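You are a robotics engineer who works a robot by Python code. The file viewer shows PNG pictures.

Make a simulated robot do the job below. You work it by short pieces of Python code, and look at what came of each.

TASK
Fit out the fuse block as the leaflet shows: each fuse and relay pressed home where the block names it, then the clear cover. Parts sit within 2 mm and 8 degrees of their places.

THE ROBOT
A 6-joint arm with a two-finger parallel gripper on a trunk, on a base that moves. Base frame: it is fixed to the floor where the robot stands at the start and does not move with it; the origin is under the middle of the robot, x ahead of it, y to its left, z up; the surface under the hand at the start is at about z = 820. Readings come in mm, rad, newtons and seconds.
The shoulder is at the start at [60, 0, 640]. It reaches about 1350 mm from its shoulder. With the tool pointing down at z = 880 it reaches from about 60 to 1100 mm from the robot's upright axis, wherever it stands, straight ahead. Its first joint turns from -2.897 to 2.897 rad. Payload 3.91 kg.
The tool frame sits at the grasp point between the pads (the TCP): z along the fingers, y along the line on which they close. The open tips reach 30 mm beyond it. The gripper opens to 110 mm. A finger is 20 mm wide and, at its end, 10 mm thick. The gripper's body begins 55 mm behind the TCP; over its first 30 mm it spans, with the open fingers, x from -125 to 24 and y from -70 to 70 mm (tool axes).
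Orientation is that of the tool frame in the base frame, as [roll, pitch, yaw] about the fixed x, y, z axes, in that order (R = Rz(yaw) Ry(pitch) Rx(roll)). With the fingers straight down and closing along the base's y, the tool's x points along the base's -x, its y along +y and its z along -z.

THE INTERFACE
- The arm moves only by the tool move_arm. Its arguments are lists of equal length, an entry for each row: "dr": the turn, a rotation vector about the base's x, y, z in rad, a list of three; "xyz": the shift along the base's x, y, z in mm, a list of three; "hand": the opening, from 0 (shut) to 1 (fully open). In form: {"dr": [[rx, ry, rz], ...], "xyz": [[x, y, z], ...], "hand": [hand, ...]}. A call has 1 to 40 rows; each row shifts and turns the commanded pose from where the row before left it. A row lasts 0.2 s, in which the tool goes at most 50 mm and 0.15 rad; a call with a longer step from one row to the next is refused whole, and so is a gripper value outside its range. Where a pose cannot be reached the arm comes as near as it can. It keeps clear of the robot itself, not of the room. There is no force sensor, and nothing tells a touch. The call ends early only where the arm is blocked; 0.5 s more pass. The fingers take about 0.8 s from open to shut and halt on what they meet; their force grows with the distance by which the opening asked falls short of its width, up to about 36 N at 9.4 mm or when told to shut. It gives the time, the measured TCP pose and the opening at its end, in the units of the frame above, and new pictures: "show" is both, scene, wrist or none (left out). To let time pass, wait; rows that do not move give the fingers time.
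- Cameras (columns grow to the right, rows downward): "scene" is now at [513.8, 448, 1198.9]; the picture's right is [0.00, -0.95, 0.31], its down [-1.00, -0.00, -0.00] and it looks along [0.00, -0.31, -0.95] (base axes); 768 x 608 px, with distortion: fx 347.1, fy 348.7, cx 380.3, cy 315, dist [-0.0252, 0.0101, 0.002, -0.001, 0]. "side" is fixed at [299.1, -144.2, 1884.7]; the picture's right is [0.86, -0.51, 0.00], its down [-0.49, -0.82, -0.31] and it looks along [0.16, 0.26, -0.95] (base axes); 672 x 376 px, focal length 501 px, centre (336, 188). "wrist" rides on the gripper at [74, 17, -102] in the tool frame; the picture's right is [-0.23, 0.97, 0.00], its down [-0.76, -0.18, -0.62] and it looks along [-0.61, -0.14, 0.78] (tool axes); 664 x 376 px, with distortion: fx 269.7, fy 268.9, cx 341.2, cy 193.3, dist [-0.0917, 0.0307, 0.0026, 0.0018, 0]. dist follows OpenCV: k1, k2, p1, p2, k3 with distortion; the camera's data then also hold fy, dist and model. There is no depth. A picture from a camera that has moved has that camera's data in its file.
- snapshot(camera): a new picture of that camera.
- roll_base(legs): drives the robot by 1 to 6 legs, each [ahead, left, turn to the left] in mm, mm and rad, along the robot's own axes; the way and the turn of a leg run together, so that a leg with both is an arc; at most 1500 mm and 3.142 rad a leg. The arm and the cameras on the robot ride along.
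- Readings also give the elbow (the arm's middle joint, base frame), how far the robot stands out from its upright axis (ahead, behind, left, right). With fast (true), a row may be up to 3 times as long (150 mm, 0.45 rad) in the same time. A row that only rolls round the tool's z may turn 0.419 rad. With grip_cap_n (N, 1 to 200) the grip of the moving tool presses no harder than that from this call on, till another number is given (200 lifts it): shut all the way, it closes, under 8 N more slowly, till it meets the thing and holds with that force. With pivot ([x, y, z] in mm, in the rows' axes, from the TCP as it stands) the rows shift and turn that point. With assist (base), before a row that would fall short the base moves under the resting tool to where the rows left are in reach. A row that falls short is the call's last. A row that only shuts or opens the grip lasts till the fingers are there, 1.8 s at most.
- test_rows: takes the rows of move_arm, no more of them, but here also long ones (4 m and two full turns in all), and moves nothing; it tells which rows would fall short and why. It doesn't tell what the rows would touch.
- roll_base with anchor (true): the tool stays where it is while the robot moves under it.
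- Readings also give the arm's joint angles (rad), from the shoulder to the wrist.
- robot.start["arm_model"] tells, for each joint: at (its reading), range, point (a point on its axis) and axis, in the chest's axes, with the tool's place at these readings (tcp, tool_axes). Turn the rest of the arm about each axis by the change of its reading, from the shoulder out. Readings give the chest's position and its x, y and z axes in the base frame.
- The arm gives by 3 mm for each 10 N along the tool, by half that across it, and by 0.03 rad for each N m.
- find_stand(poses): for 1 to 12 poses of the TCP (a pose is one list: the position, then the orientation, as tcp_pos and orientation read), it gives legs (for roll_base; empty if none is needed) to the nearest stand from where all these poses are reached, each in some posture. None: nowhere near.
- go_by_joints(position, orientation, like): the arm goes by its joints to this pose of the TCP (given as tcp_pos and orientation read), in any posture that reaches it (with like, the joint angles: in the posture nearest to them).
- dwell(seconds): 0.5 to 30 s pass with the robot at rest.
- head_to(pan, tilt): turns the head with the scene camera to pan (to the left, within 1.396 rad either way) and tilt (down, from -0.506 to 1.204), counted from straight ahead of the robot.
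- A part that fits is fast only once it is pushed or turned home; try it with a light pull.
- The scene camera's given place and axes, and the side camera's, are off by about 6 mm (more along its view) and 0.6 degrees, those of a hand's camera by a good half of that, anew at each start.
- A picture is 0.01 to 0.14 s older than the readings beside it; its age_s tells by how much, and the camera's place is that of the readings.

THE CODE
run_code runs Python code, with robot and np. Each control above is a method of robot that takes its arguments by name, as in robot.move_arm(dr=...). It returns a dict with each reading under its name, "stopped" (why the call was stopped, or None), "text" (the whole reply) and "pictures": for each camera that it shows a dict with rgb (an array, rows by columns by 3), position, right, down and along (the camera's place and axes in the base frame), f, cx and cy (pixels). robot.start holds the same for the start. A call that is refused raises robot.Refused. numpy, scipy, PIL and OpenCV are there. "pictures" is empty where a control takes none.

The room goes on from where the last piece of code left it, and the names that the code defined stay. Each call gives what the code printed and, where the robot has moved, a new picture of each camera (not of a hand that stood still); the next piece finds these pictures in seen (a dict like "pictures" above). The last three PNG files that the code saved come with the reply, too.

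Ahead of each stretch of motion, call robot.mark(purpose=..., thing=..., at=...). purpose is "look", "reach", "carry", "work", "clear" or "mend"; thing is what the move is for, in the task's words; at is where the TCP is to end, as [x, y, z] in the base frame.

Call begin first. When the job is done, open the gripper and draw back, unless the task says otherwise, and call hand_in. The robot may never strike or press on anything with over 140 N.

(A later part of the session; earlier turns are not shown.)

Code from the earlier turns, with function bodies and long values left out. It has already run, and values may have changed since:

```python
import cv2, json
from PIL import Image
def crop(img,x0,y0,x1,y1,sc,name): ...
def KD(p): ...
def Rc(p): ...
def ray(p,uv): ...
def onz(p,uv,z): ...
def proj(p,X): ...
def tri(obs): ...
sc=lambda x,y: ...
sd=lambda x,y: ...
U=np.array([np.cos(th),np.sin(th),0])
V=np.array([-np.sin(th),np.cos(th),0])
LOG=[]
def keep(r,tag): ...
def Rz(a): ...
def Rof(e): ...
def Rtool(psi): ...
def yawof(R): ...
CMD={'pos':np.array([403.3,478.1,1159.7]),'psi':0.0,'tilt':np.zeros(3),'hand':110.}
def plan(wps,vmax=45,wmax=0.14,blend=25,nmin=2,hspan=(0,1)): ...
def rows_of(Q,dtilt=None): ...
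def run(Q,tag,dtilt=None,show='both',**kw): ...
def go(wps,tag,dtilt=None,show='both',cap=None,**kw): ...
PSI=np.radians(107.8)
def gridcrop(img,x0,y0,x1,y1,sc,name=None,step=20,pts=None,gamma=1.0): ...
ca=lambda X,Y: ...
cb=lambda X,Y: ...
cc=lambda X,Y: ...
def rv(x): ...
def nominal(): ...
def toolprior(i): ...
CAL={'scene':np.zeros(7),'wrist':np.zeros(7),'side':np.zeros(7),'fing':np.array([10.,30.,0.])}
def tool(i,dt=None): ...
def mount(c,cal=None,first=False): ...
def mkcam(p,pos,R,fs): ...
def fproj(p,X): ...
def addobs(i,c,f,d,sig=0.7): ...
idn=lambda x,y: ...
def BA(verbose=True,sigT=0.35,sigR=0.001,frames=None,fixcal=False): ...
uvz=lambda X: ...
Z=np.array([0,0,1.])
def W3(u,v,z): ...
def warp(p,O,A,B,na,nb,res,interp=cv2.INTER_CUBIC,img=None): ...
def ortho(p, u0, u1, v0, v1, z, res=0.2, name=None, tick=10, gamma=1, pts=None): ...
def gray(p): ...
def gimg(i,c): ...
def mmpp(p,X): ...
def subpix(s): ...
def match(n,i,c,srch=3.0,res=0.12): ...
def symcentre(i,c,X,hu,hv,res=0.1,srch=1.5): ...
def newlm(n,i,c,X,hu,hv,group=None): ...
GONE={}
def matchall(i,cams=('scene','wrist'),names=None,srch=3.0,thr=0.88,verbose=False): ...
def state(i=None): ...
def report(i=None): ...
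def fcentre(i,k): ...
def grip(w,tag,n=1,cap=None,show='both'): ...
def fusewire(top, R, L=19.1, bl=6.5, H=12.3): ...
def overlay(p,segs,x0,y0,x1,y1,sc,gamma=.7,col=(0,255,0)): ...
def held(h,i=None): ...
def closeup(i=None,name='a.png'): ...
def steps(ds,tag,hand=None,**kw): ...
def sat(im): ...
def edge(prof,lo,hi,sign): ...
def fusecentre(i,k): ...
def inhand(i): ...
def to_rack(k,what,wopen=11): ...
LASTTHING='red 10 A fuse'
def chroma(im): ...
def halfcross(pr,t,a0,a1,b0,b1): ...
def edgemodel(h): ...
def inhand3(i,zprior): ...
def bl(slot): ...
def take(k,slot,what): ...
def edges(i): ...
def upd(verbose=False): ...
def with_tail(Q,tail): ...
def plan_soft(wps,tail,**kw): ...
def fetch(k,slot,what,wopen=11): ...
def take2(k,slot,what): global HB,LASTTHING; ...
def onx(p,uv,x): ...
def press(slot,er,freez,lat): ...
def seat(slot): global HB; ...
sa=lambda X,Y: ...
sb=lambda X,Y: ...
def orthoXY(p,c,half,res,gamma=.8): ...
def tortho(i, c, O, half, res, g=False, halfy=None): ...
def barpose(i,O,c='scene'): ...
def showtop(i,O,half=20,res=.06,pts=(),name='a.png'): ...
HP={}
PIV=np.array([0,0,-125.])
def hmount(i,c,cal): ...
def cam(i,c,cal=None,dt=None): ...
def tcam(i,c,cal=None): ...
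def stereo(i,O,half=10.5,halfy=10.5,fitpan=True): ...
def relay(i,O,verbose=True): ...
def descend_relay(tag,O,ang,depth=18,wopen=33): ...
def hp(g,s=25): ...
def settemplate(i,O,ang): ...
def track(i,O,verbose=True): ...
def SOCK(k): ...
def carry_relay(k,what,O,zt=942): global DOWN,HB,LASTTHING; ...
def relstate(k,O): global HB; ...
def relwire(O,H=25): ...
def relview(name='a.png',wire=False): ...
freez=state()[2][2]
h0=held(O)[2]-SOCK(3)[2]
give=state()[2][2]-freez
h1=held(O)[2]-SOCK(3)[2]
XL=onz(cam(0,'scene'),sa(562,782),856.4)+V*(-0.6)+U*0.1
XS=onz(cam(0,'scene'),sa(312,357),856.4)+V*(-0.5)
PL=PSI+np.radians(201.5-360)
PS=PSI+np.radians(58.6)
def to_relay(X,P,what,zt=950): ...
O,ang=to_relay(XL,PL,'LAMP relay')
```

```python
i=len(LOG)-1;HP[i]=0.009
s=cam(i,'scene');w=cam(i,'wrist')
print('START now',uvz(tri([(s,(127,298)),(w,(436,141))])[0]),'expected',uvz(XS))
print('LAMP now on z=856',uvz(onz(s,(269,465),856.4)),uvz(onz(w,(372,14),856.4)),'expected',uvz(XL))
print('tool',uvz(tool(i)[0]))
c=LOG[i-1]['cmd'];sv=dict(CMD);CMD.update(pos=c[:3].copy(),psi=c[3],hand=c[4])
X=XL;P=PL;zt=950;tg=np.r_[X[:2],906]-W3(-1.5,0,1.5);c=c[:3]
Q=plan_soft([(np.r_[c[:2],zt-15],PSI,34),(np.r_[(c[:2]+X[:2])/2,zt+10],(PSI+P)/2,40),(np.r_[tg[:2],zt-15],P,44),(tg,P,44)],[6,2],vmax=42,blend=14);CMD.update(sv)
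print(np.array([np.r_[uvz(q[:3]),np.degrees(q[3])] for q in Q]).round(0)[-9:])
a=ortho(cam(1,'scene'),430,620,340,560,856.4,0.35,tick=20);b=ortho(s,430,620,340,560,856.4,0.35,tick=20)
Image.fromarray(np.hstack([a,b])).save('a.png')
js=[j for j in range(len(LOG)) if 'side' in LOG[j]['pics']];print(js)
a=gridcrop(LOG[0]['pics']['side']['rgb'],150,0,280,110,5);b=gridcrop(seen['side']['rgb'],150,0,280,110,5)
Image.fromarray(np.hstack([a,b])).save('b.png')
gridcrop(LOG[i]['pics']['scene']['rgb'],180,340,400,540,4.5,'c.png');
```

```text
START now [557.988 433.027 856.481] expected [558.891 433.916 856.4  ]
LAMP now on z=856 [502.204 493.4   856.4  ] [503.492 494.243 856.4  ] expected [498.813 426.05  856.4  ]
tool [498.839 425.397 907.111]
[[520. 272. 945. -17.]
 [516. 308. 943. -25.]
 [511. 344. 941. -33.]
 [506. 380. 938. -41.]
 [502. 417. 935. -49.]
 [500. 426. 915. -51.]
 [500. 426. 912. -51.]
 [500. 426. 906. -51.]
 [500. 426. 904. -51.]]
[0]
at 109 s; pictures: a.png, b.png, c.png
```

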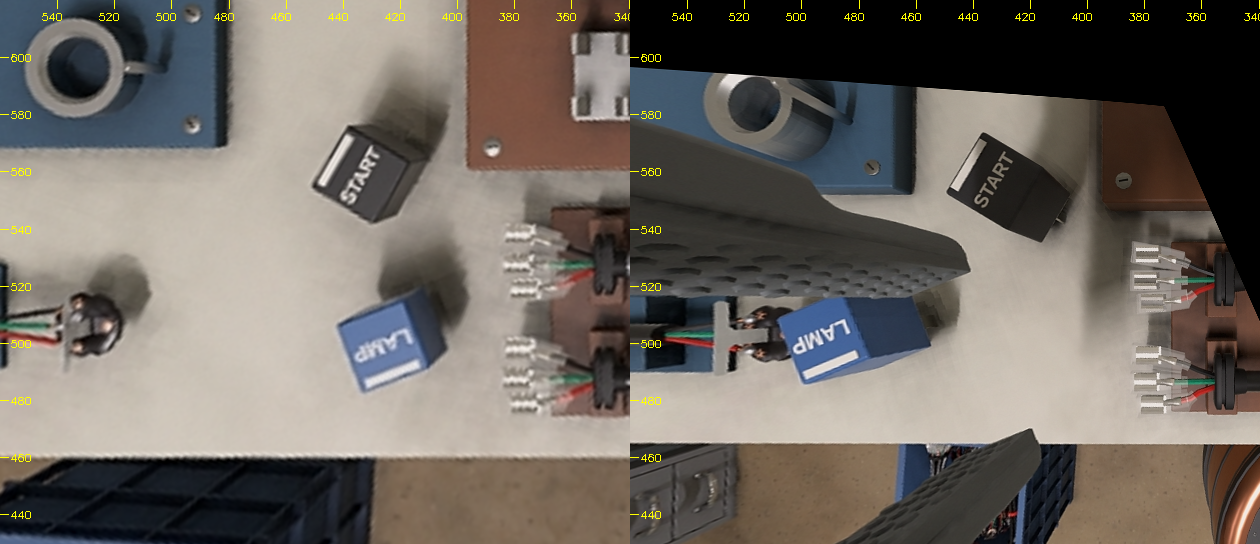

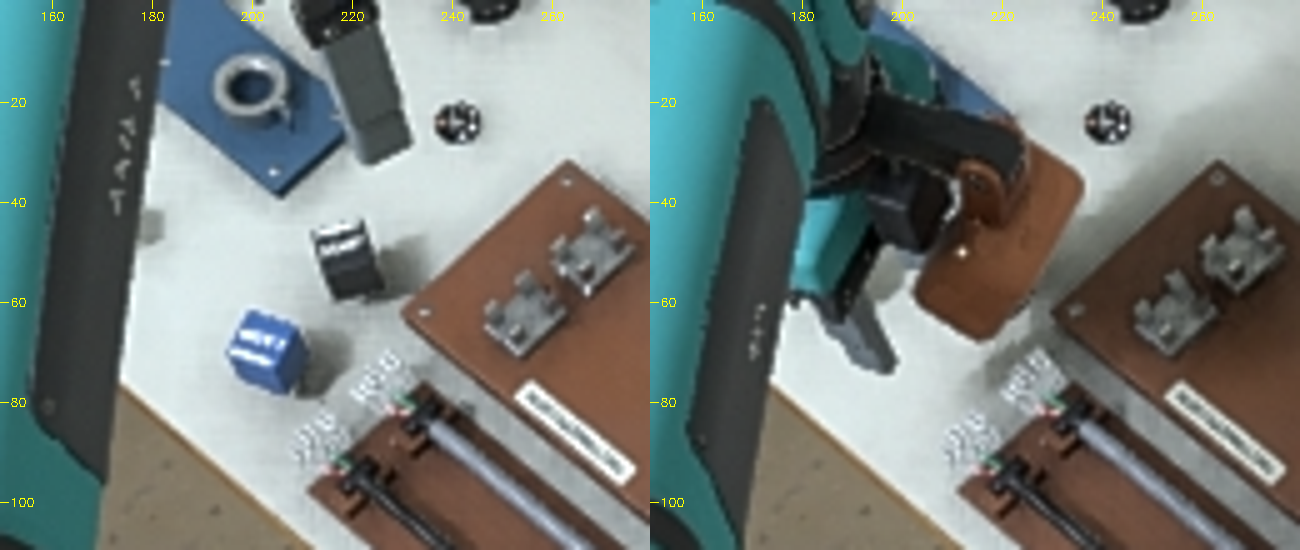

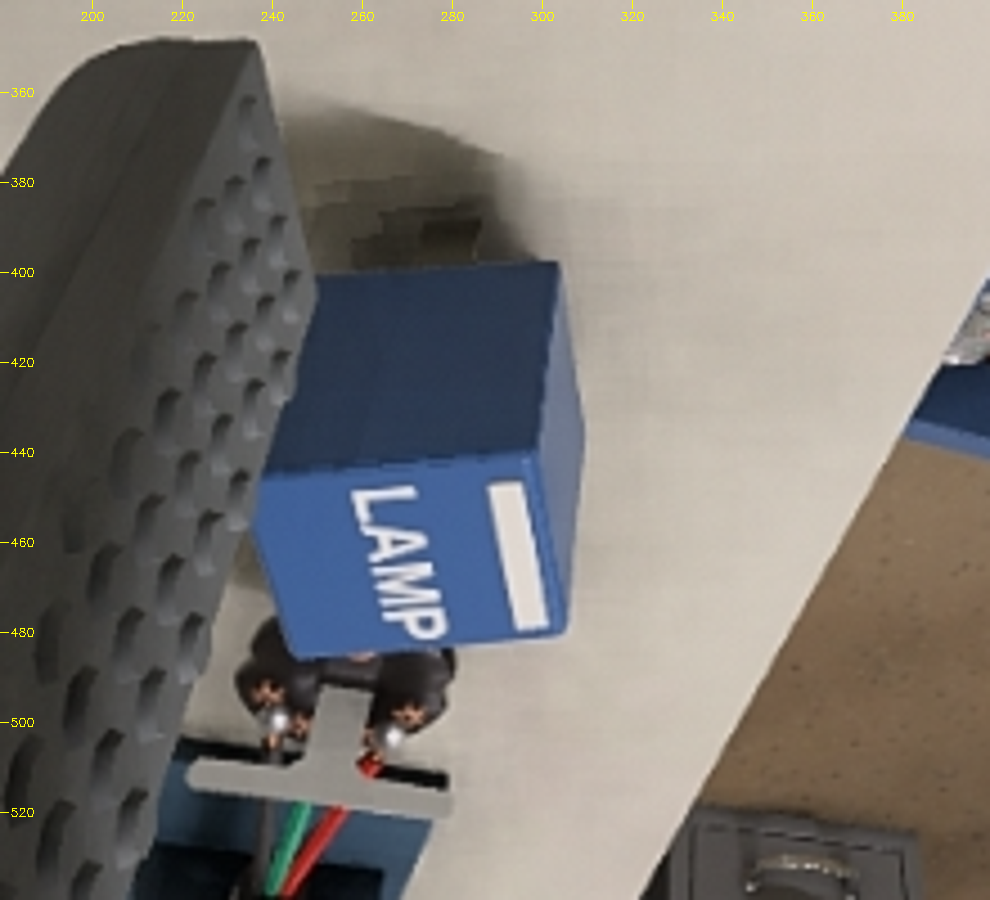

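```python
sn=robot.snapshot(camera='scene');sp=sn['pictures']['scene'] if 'pictures' in sn else sn
b=gray(dict(sp));a=gimg(i,'scene');sh=subpix(cv2.matchTemplate(b[430:500,235:320],a[440:490,245:310],cv2.TM_CCOEFF_NORMED));print('shift since last picture',sh)
XL=(onz(s,(269,465),856.4)+onz(w,(372,14),856.4))/2
if abs(sh[0])<0.5 and abs(sh[1])<0.5:
    robot.mark(purpose='reach',thing='LAMP relay',at=[round(XL[0]),round(XL[1]),868])
    t,R=tool(i);tg=CMD['pos']+np.r_[XL[:2]-t[:2],-4]
    go([(tg,PL,44)],'hover LAMP 2',vmax=30)
    i=len(LOG)-1;t,R=tool(i);O,ang=relay(i,R.T@(XL-t));print('world',uvz(t+R@O))
    showtop(i,O,res=.08,pts=[O]+[O+[a*12.5,b*12.5,0] for a in(-1,1) for b in(-1,1)])
```

```text
shift since last picture (np.float64(0.0005905863363295794), np.float64(0.001790680573321879), np.float32(0.9998127))
76 hover LAMP 2 rows 5 t 110.5 pos [327.9 624.7 903.4] pos-cmd [-1.122 -0.273  2.9  ] roterr [-0.005  0.004 -0.005] w 44.0 stopped None q [-1.166, 0.157, 0.0, 1.696, 0.003, 1.292, 2.054]
relay top in tool [ 0.34  -0.554 46.132] ang deg -1.45 bar 20.4 x 2.9 ncc 0.99 pan slack mrad 8.7
world [502.358 494.726 856.296]
at 110 s; pictures: scene, wrist, side, a.png
```

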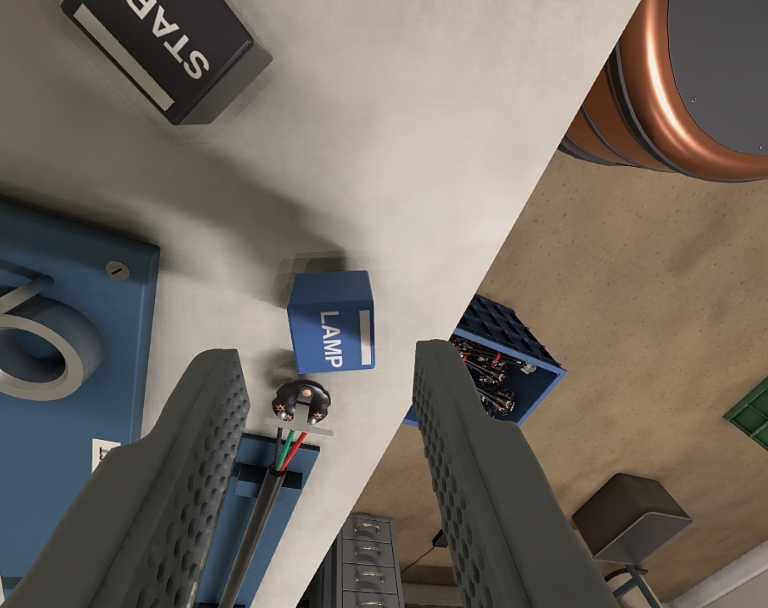

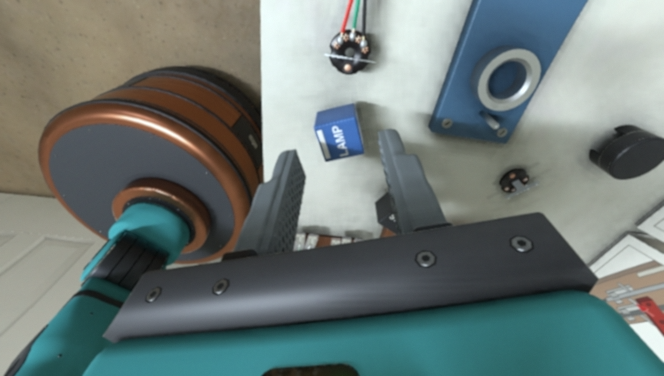

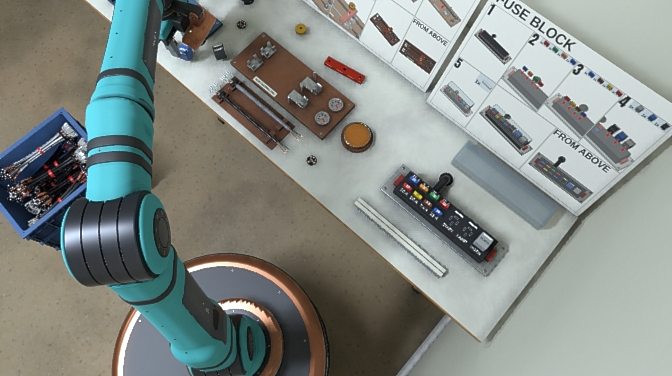

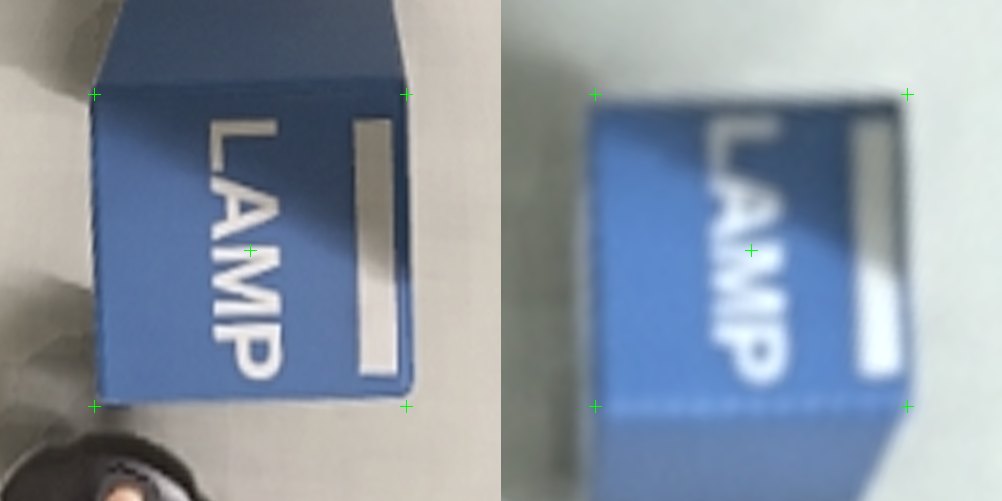

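```python
def grab_relay(tag,O,ang,depth=18,wopen=33):
    i=len(LOG)-1;settemplate(i,O,ang)
    t,R=tool(i);d=R@O-R@np.array([0,0,30.-depth]);psi=CMD['psi']-ang
    c=CMD['pos'].copy();tg=c+d
    Q=plan_soft([(np.r_[tg[:2],c[2]+d[2]*.4],psi,wopen+3),(tg,psi,wopen)],[5,2],vmax=16,blend=6)
    run(Q,'at '+tag);i=len(LOG)-1;O,ang=track(i,[0,0,30-depth])
    if not(abs(O[1])<1.5 and abs(O[0])<2.5 and abs(O[2]-12)<2): print('NOT GRIPPING');return None
    e=grip(0,'shut '+tag);O,ang=track(len(LOG)-1,O)
    if not 23.5<e['w']<25.6: print('BAD WIDTH');return None
    return O
O=grab_relay('lamp',O,ang)
if O is not None:
    OFFB=W3(-1.5,-1.0,1.8)
    O,er,yaw=carry_relay(2,'LAMP relay',O,zt=955);relview(wire=True)
```

```text
77 at lamp rows 6 t 112.2 pos [326.9 623.4 868.7] pos-cmd [-1.268 -1.333  2.326] roterr [-0.008  0.008 -0.006] w 33.3 stopped None q [-1.168, 0.169, 0.0, 1.745, 0.003, 1.234, 2.032]
   relay top in tool [-0.31  0.97 11.88] ang deg -0.08 ncc [0.94, 0.88] pan slack 11.0
78 shut lamp rows 1 t 112.8 pos [326.9 623.5 868.5] pos-cmd [-1.268 -1.233  2.126] roterr [-0.002  0.001 -0.006] w 24.8 stopped None q [-1.168, 0.168, 0.0, 1.747, 0.0, 1.225, 2.033]
   relay top in tool [-0.42 -0.42 11.62] ang deg -0.40 ncc [0.91, 0.81] pan slack 11.3
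HB [-0.405 -0.42  48.022]
79 over LAMP relay rows 31 t 120.0 pos [650.5 -79.3 911.5] pos-cmd [-2.122 -0.693  0.86 ] roterr [-0.003 -0.004 -0.003] w 24.8 stopped None q [0.133, 0.014, 0.0, 1.847, -0.003, 1.272, -2.012]
   relay top in tool [-0.59 -0.45 11.75] ang deg -0.50 ncc [0.95, 0.93] pan slack 0.5
   matched {'scene': 5, 'wrist': 3} tool [ 596.01 -274.26  911.92] off [-1.34  0.09  1.28] rot [-4.4 -3.2 -1.2]
   blades-socket [0.35 1.04 3.85] yaw err deg 0.43 lean mrad [ 3.2 -4.7]
at 120 s; pictures: scene, wrist, side, a.png
```

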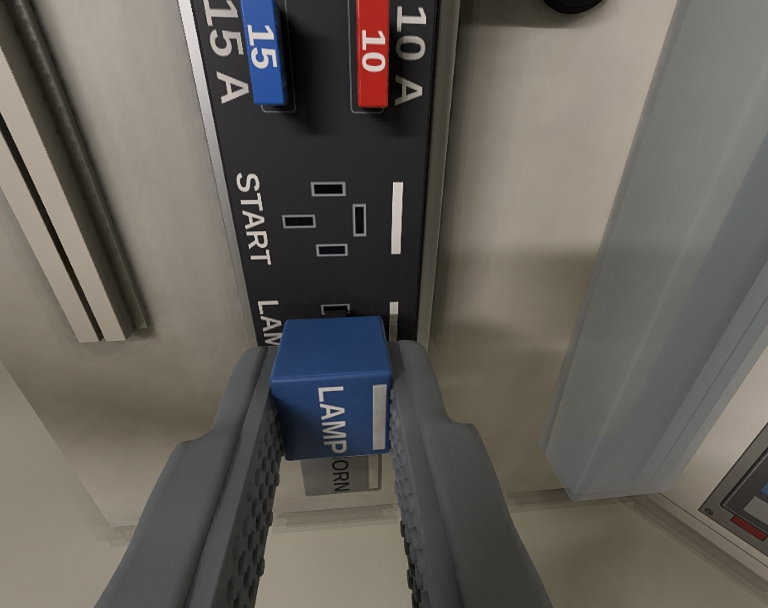

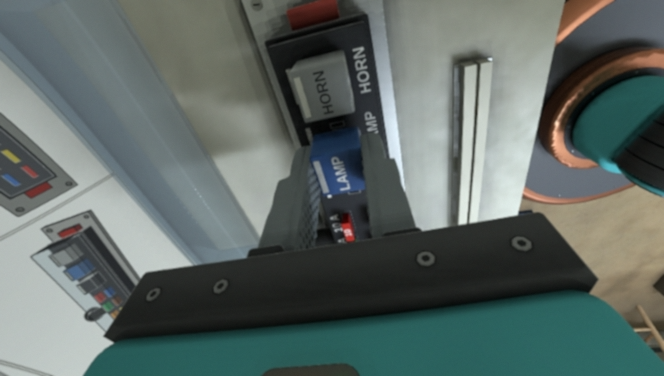

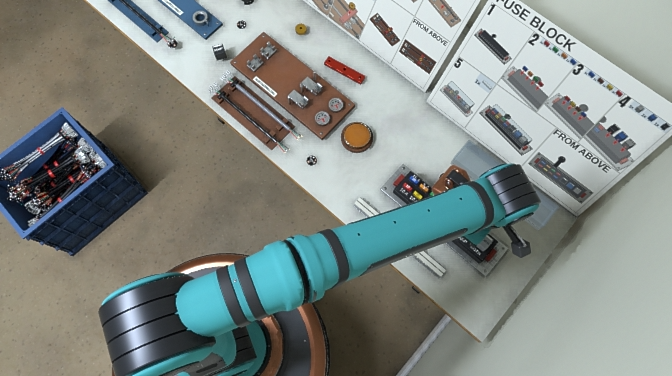

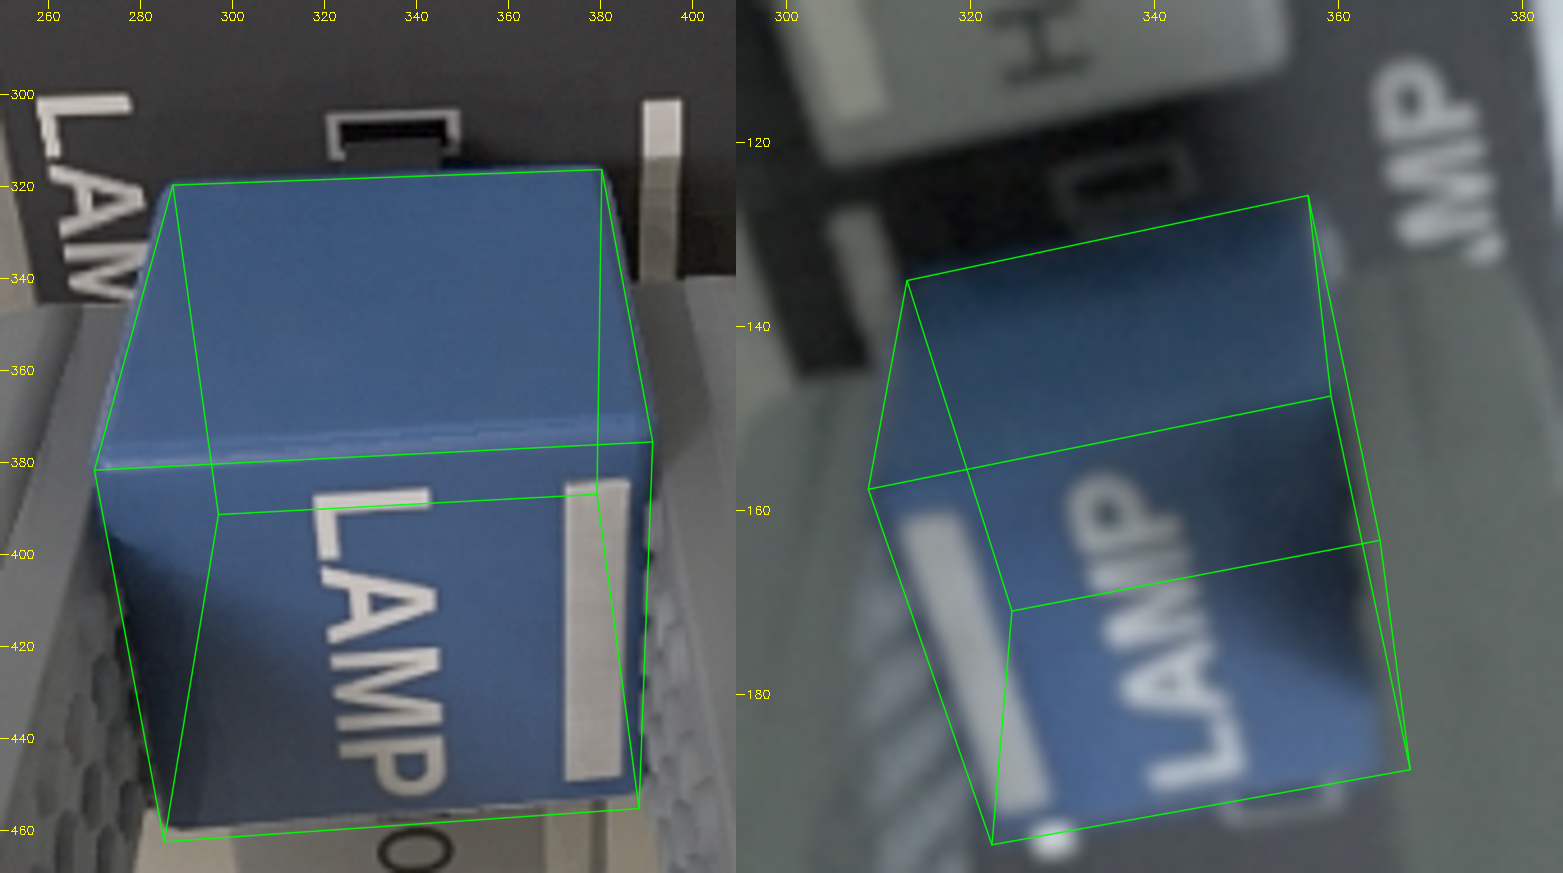

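```python
def seat_relay(k,O,er,tag):
    robot.mark(purpose='work',thing=LASTTHING,at=[round(x) for x in SOCK(k)+Z*37])
    good=lambda er,m:(-0.2-m<=er[0]<=0.8+m) and abs(er[1]+0.2)<=0.4+m
    if not good(er,0):
        du=0.35-er[0];dv=-0.2-er[1];dz=min(0,2.5-er[2])
        steps([(du*.7,dv*.7,dz*.5),(du*.3,dv*.3,dz*.5)],'align '+tag);O,er,yaw=relstate(k,O)
        if not good(er,0.3): print('OFF AT MOUTH');relview();return False
    freez=state()[2][2];rest=er[2]+11.05+12.8
    prof=np.array([1.2,2,3,3.7,3.7,3.7,3.7,3.3,2.]);ds=[(0,0,-x) for x in prof/prof.sum()*rest];ds[0]=((0.3-er[0])*.6,(-0.2-er[1])*.6,ds[0][2])
    steps(ds,'press '+tag);GONE[f'sock{k}']=GONE[f'sock{k}b']=len(LOG)-2;O,er,yaw=relstate(k,O)
    give=state()[2][2]-freez;h=held(O)[2]-SOCK(k)[2];print('give',give,'top above block',h);relview()
    if h>25.65: print('NOT HOME');return False
    steps([(0,0,give*.55),(0,0,give*.45)],'unload '+tag,show='none');return True
print(seat_relay(2,O,er,'lamp'))
```

```text
80 align lamp rows 2 t 120.7 pos [651.8 -79.9 911.2] pos-cmd [-1.205 -0.115  1.912] roterr [-0.003 -0.004 -0.001] w 24.8 stopped None q [0.134, 0.016, 0.0, 1.847, -0.002, 1.272, -2.014]
   relay top in tool [-0.6  -0.45 11.74] ang deg -0.51 ncc [0.95, 0.93] pan slack 0.5
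   matched {'scene': 3, 'wrist': 2} tool [ 595.86 -275.59  911.58] off [-1.5 -0.   2.3] rot [-3.6 -3.  -0.9]
   blades-socket [ 0.18 -0.24  3.53] yaw err deg 0.46 lean mrad [ 3.  -3.9]
81 press lamp rows 9 t 122.6 pos [650.4 -79.5 897.3] pos-cmd [-2.669  0.239 15.388] roterr [ 0.    -0.004  0.001] w 24.8 stopped None q [0.136, 0.026, 0.0, 1.866, 0.002, 1.246, -2.018]
   relay top in tool [-0.59 -0.43 11.73] ang deg -0.50 ncc [0.95, 0.93] pan slack 0.5
   matched {'scene': 3, 'wrist': 2} tool [ 595.93 -275.7   896.96] off [-1.5  -0.14 15.04] rot [-0.8 -3.5 -1.1]
   blades-socket [  0.26  -0.25 -11.08] yaw err deg 0.43 lean mrad [ 3.5 -1.1]
give 12.749464951596451 top above block 25.314805792963966
82 unload lamp rows 2 t 123.3 pos [650.5 -79.6 897.4] pos-cmd [-2.569  0.139  2.739] roterr [ 0.002 -0.002  0.001] w 24.8 stopped None q [0.136, 0.024, 0.0, 1.866, 0.002, 1.25, -2.018]
True
at 123 s; pictures: scene, wrist, side, a.png
```

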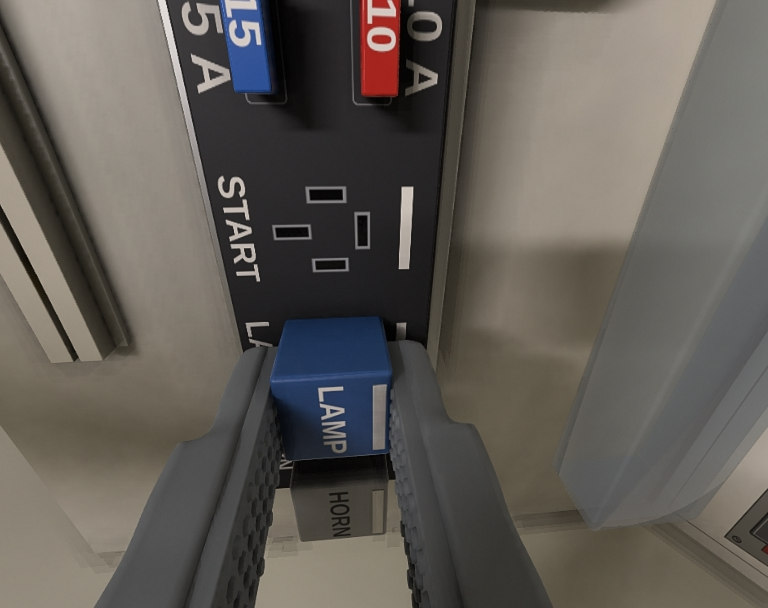

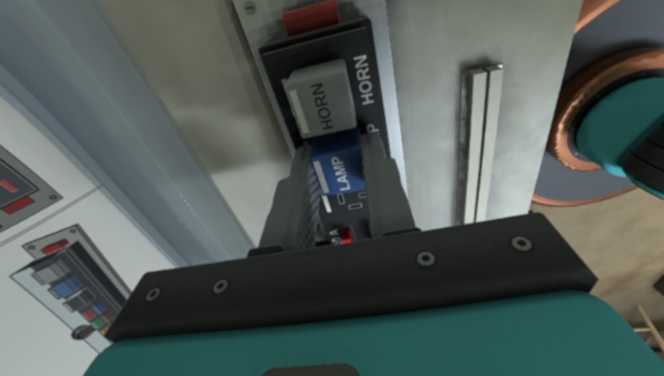

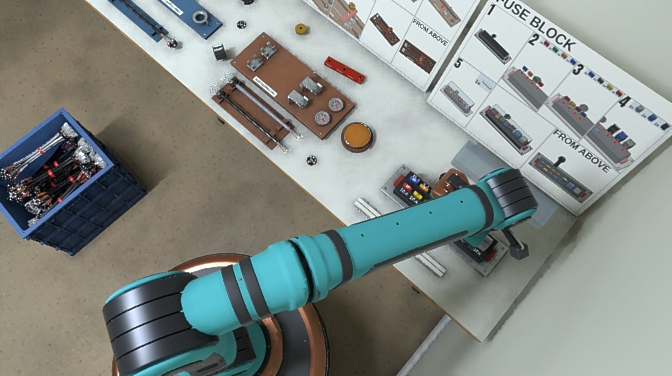

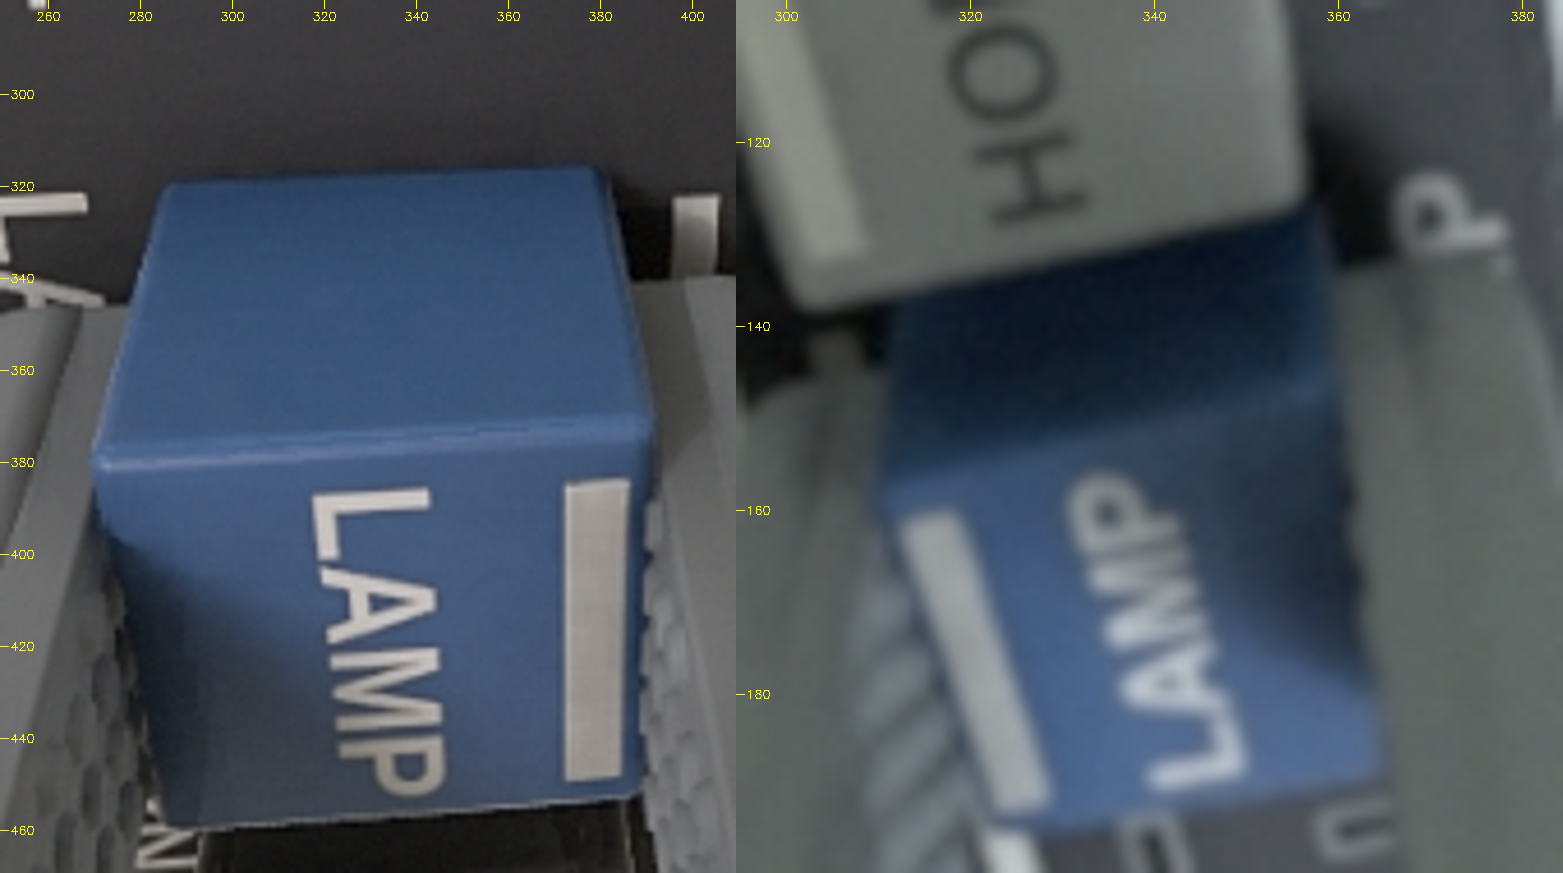

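```python
XS=W3(558.0,433.0,856.4)
O,ang=to_relay(XS,PS,'START relay')
```

```text
83 open rows 1 t 124.2 pos [652.2 -83.1 897.1] pos-cmd [-0.869 -3.361  2.439] roterr [ 0.002 -0.002  0.001] w 33.6 stopped None q [0.138, 0.023, 0.0, 1.866, 0.002, 1.25, -2.019]
every row is in reach
84 hover START relay rows 23 t 129.9 pos [400.8 581.6 907.1] pos-cmd [ 0.45  -1.709  2.6  ] roterr [ 0.005  0.002 -0.004] w 43.2 stopped None q [-1.04, 0.145, 0.0, 1.705, 0.003, 1.286, -1.861]
relay top in tool [-1.698 -0.953 49.111] ang deg -1.00 bar 20.1 x 3.0 ncc 0.91 pan slack mrad 1.5
world [558.619 433.144 857.025]
at 130 s; pictures: scene, wrist, side, a.png
```

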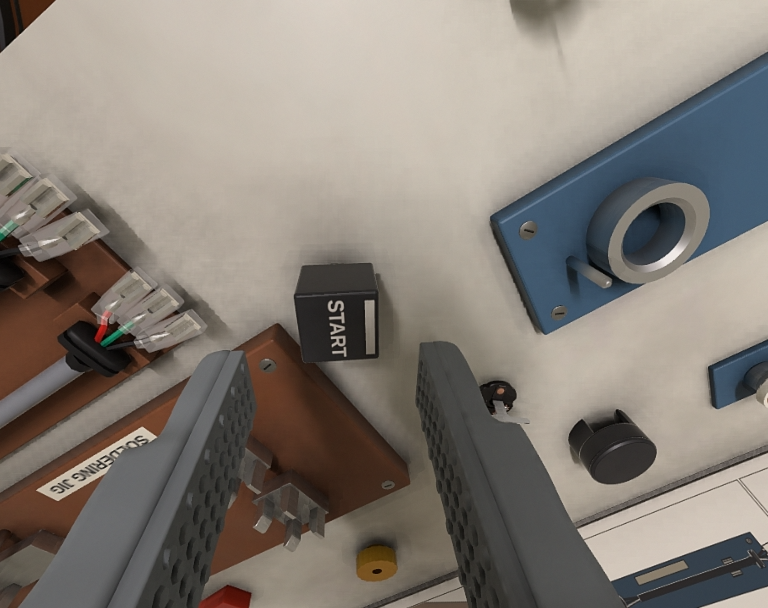

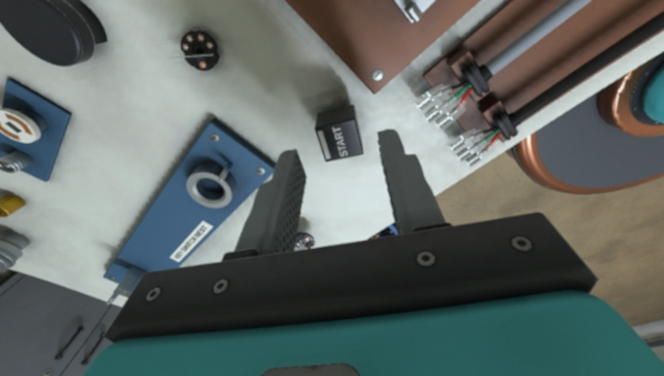

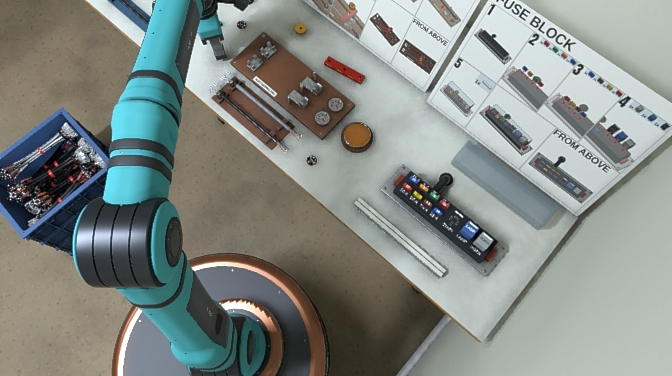

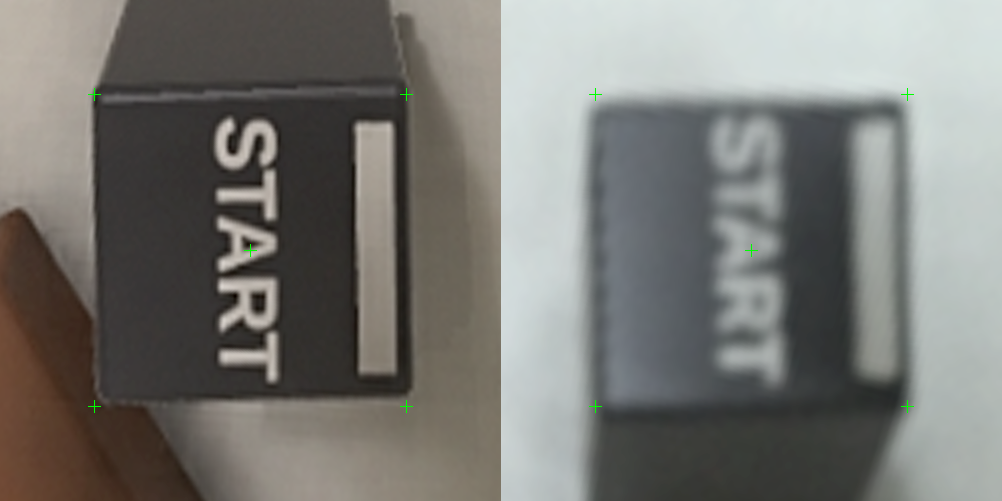

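```python
HT={};PIVT=np.array([-81.,0,-128.])
def hmount(i,c,cal):
    mt,mR=mount(c,cal,first=(i==0 and c=='scene'))
    if c=='scene' and i in HT:
        Rt=rv([0,HT[i],0]);mt=PIVT+Rt@(mt-PIVT);mR=Rt@mR
    if c=='scene' and i in HP:
        Rp=rv([HP[i],0,0]);mt=PIV+Rp@(mt-PIV);mR=Rp@mR
    return mt,mR
def tiprows(i):
    hx,tz,wo=CAL['fing'];w=LOG[i]['w'];g=LOG[i]['pics']['scene']['rgb'].astype(np.float32);out=[]
    for b in(1,-1):
        uv=fproj(tcam(i,'scene'),[-hx,b*(w/2+wo+2.3),tz])[0];x=int(round(uv[0]));y=int(round(uv[1]))
        pr=g[y-7:y+8,x-3:x+4].mean(1);d=np.linalg.norm(pr[2:]-pr[:-2],axis=1);j=np.argmax(d[1:-1])+1
        out.append((y-6+j+(d[j-1]-d[j+1])/(2*(d[j-1]-2*d[j]+d[j+1]))-uv[1],d[j]))
    return np.array(out)
for j in(3,5,7,20,43,60,65,66,68,69,70,71,76,77,79,81,84): print(j,tiprows(j).ravel().round(1),end=' | ')
```

```text
3 [ -0.4 141.1  -0.6  52.9] | 5 [-0.9 20.1 -0.4 67.9] | 7 [ -0.5  77.   -0.6 102. ] | 20 [-0.4 96.1 -0.4 84.4] | 43 [-0.3 63.9 -0.3 88. ] | 60 [ -0.5 109.9  -0.7 138.1] | 65 [ -0.3 193.8  -3.   13.9] | 66 [ -0.4 124.1   0.4 165.8] | 68 [ -4.  106.2  -3.5   7.6] | 69 [ -0.3 120.3  -0.5  22.6] | 70 [ -2.4 112.   -0.6  28.9] | 71 [-4.2 43.6 -0.7 57.4] | 76 [ -0.3 201.    0.4 250.1] | 77 [ -0.2  20.5   0.4 184.9] | 79 [ -2.9 145.4  -0.5  19.7] | 81 [-3.1 76.7 -0.7 52.9] | 84 [ 2.6 60.5  1.8 63.2] |
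at 130 s; pictures: none, as the robot has not moved
```

```python
def fittilt(i):
    prev=[j for j in HT if j<i];HT[i]=HT[max(prev)] if prev else 0.
    for it in range(2):
        r=tiprows(i)
        if abs(r[0,0]-r[1,0])>1.3: print('   tip rows disagree',r.ravel().round(1));return
        a=fproj(tcam(i,'scene'),[-9.4,0,30])[0,1];HT[i]+=1e-3;b=fproj(tcam(i,'scene'),[-9.4,0,30])[0,1];HT[i]-=1e-3
        HT[i]+=(r[:,0].mean()+0.35)/(b-a)*1e-3
    print('   tilt slack mrad %.1f'%(HT[i]*1000))
i=len(LOG)-1;fittilt(i);O,ang=relay(i,O);t,R=tool(i);print(uvz(t+R@O))
_track=track
def track(i,O,verbose=True):
    prev=[j for j in HP if j<i];HP.setdefault(i,HP[max(prev)]);fittilt(i)
    O,a=_track(i,O,verbose);print('   wrist px',fproj(tcam(i,'wrist'),O)[0].round(2));return O,a
O=grab_relay('start',O,ang)
if O is not None:
    OFFB=W3(-1.7,-0.3,1.8)
    O,er,yaw=carry_relay(1,'START relay',O,zt=955);relview(wire=True)
```

```text
tilt slack mrad -3.9
relay top in tool [-2.11  -1.102 49.894] ang deg -0.99 bar 20.2 x 3.1 ncc 0.91 pan slack mrad 2.1
[558.347 433.491 856.243]
85 at start rows 6 t 131.6 pos [398.3 583.6 867.2] pos-cmd [-0.211 -1.48   0.583] roterr [ 0.002 -0.003 -0.002] w 32.8 stopped None q [-1.047, 0.159, 0.0, 1.756, -0.002, 1.22, -1.871]
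   tilt slack mrad -2.5
   relay top in tool [ 1.19 -0.23 12.02] ang deg 0.19 ncc [0.98, 0.92] pan slack 1.5
   wrist px [339.18 170.25]
86 shut start rows 1 t 132.2 pos [398.1 583.6 867.1] pos-cmd [-0.411 -1.48   0.483] roterr [ 0.    -0.002 -0.002] w 24.6 stopped None q [-1.049, 0.161, 0.0, 1.756, -0.002, 1.222, -1.871]
   tilt slack mrad -3.2
   relay top in tool [ 1.13 -0.37 11.92] ang deg -0.29 ncc [0.97, 0.9] pan slack 1.8
   wrist px [338.92 170.51]
HB [ 1.066 -0.375 48.324]
87 over START relay rows 28 t 138.6 pos [639.7 -44.9 912.4] pos-cmd [-1.9   -1.406  1.467] roterr [-0.    -0.005  0.   ] w 24.6 stopped None q [0.079, -0.01, 0.0, 1.873, 0.0, 1.272, -1.958]
   tip rows disagree [-3.7 67.1 -2.4 35. ]
   relay top in tool [ 0.85 -0.42 12.36] ang deg -0.42 ncc [0.96, 0.97] pan slack 1.0
   wrist px [338.97 170.49]
   matched {'scene': 5, 'wrist': 5} tool [ 595.27 -239.38  912.79] off [-2.32 -1.84  1.86] rot [-2.7 -4.2 -0.2]
   blades-socket [-0.38 -1.41  4.14] yaw err deg 0.41 lean mrad [ 4.2 -0.9]
at 139 s; pictures: scene, wrist, side, a.png
```

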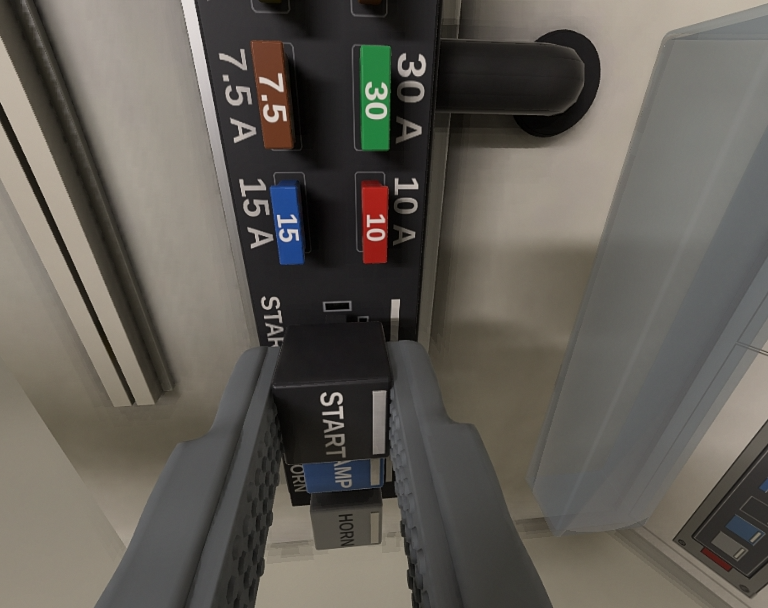

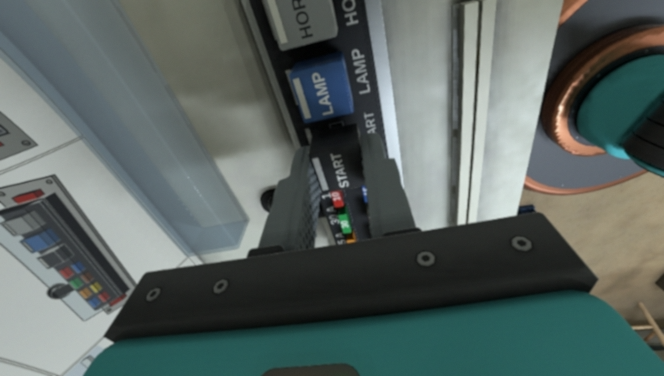

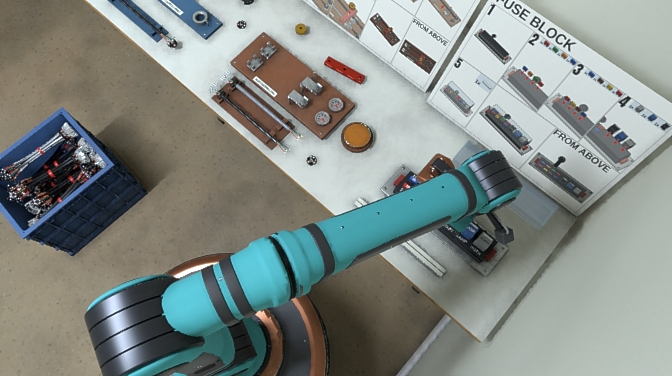

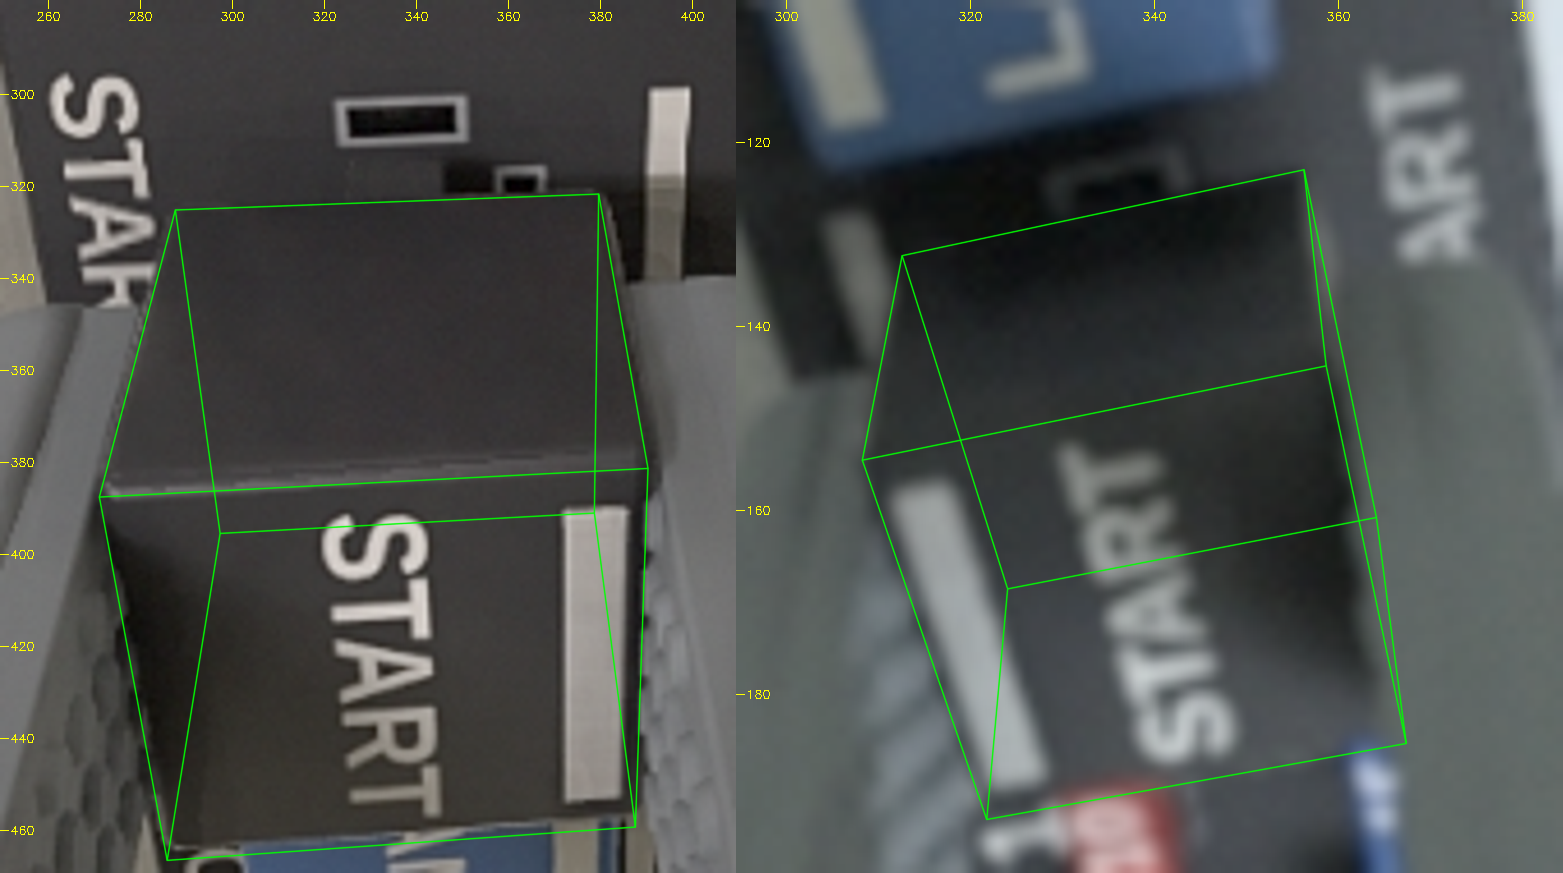

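```python
def track(i,O,verbose=True):
    prev=[j for j in HP if j<i];HP.setdefault(i,HP[max(prev)]);prev=[j for j in HT if j<i];HT.setdefault(i,HT[max(prev)])
    O,a=_track(i,O,verbose);print('   wrist px',fproj(tcam(i,'wrist'),O)[0].round(2));return O,a
i=len(LOG)-1;HT[i]=-0.0003;print(tiprows(i).ravel())
O,er,yaw=relstate(1,O)
print(seat_relay(1,O,er,'start'))
```

```text
[-2.132 74.32  -0.533 34.979]
   relay top in tool [ 1.1  -0.36 11.99] ang deg -0.41 ncc [0.96, 0.97] pan slack 0.5
   wrist px [338.98 170.5 ]
   matched {'scene': 6, 'wrist': 5} tool [ 595.35 -238.92  912.59] off [-2.25 -1.37  1.66] rot [-2.6 -4.1 -0.2]
   blades-socket [-0.36 -1.16  4.31] yaw err deg 0.40 lean mrad [ 4.1 -0.8]
88 align start rows 2 t 139.3 pos [641.  -43.6 911.2] pos-cmd [-0.985 -1.243  2.075] roterr [-0.    -0.005  0.   ] w 24.6 stopped None q [0.075, -0.007, 0.0, 1.873, -0.002, 1.269, -1.955]
   relay top in tool [ 1.1  -0.36 11.99] ang deg -0.40 ncc [0.96, 0.97] pan slack 0.5
   wrist px [338.98 170.5 ]
   matched {'scene': 5, 'wrist': 4} tool [ 597.19 -237.51  910.73] off [-1.12 -0.93  1.6 ] rot [-2.7 -4.6 -0.2]
   blades-socket [1.5  0.22 2.46] yaw err deg 0.39 lean mrad [ 4.6 -0.9]
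OFF AT MOUTH
False
at 139 s; pictures: scene, wrist, side, a.png
```

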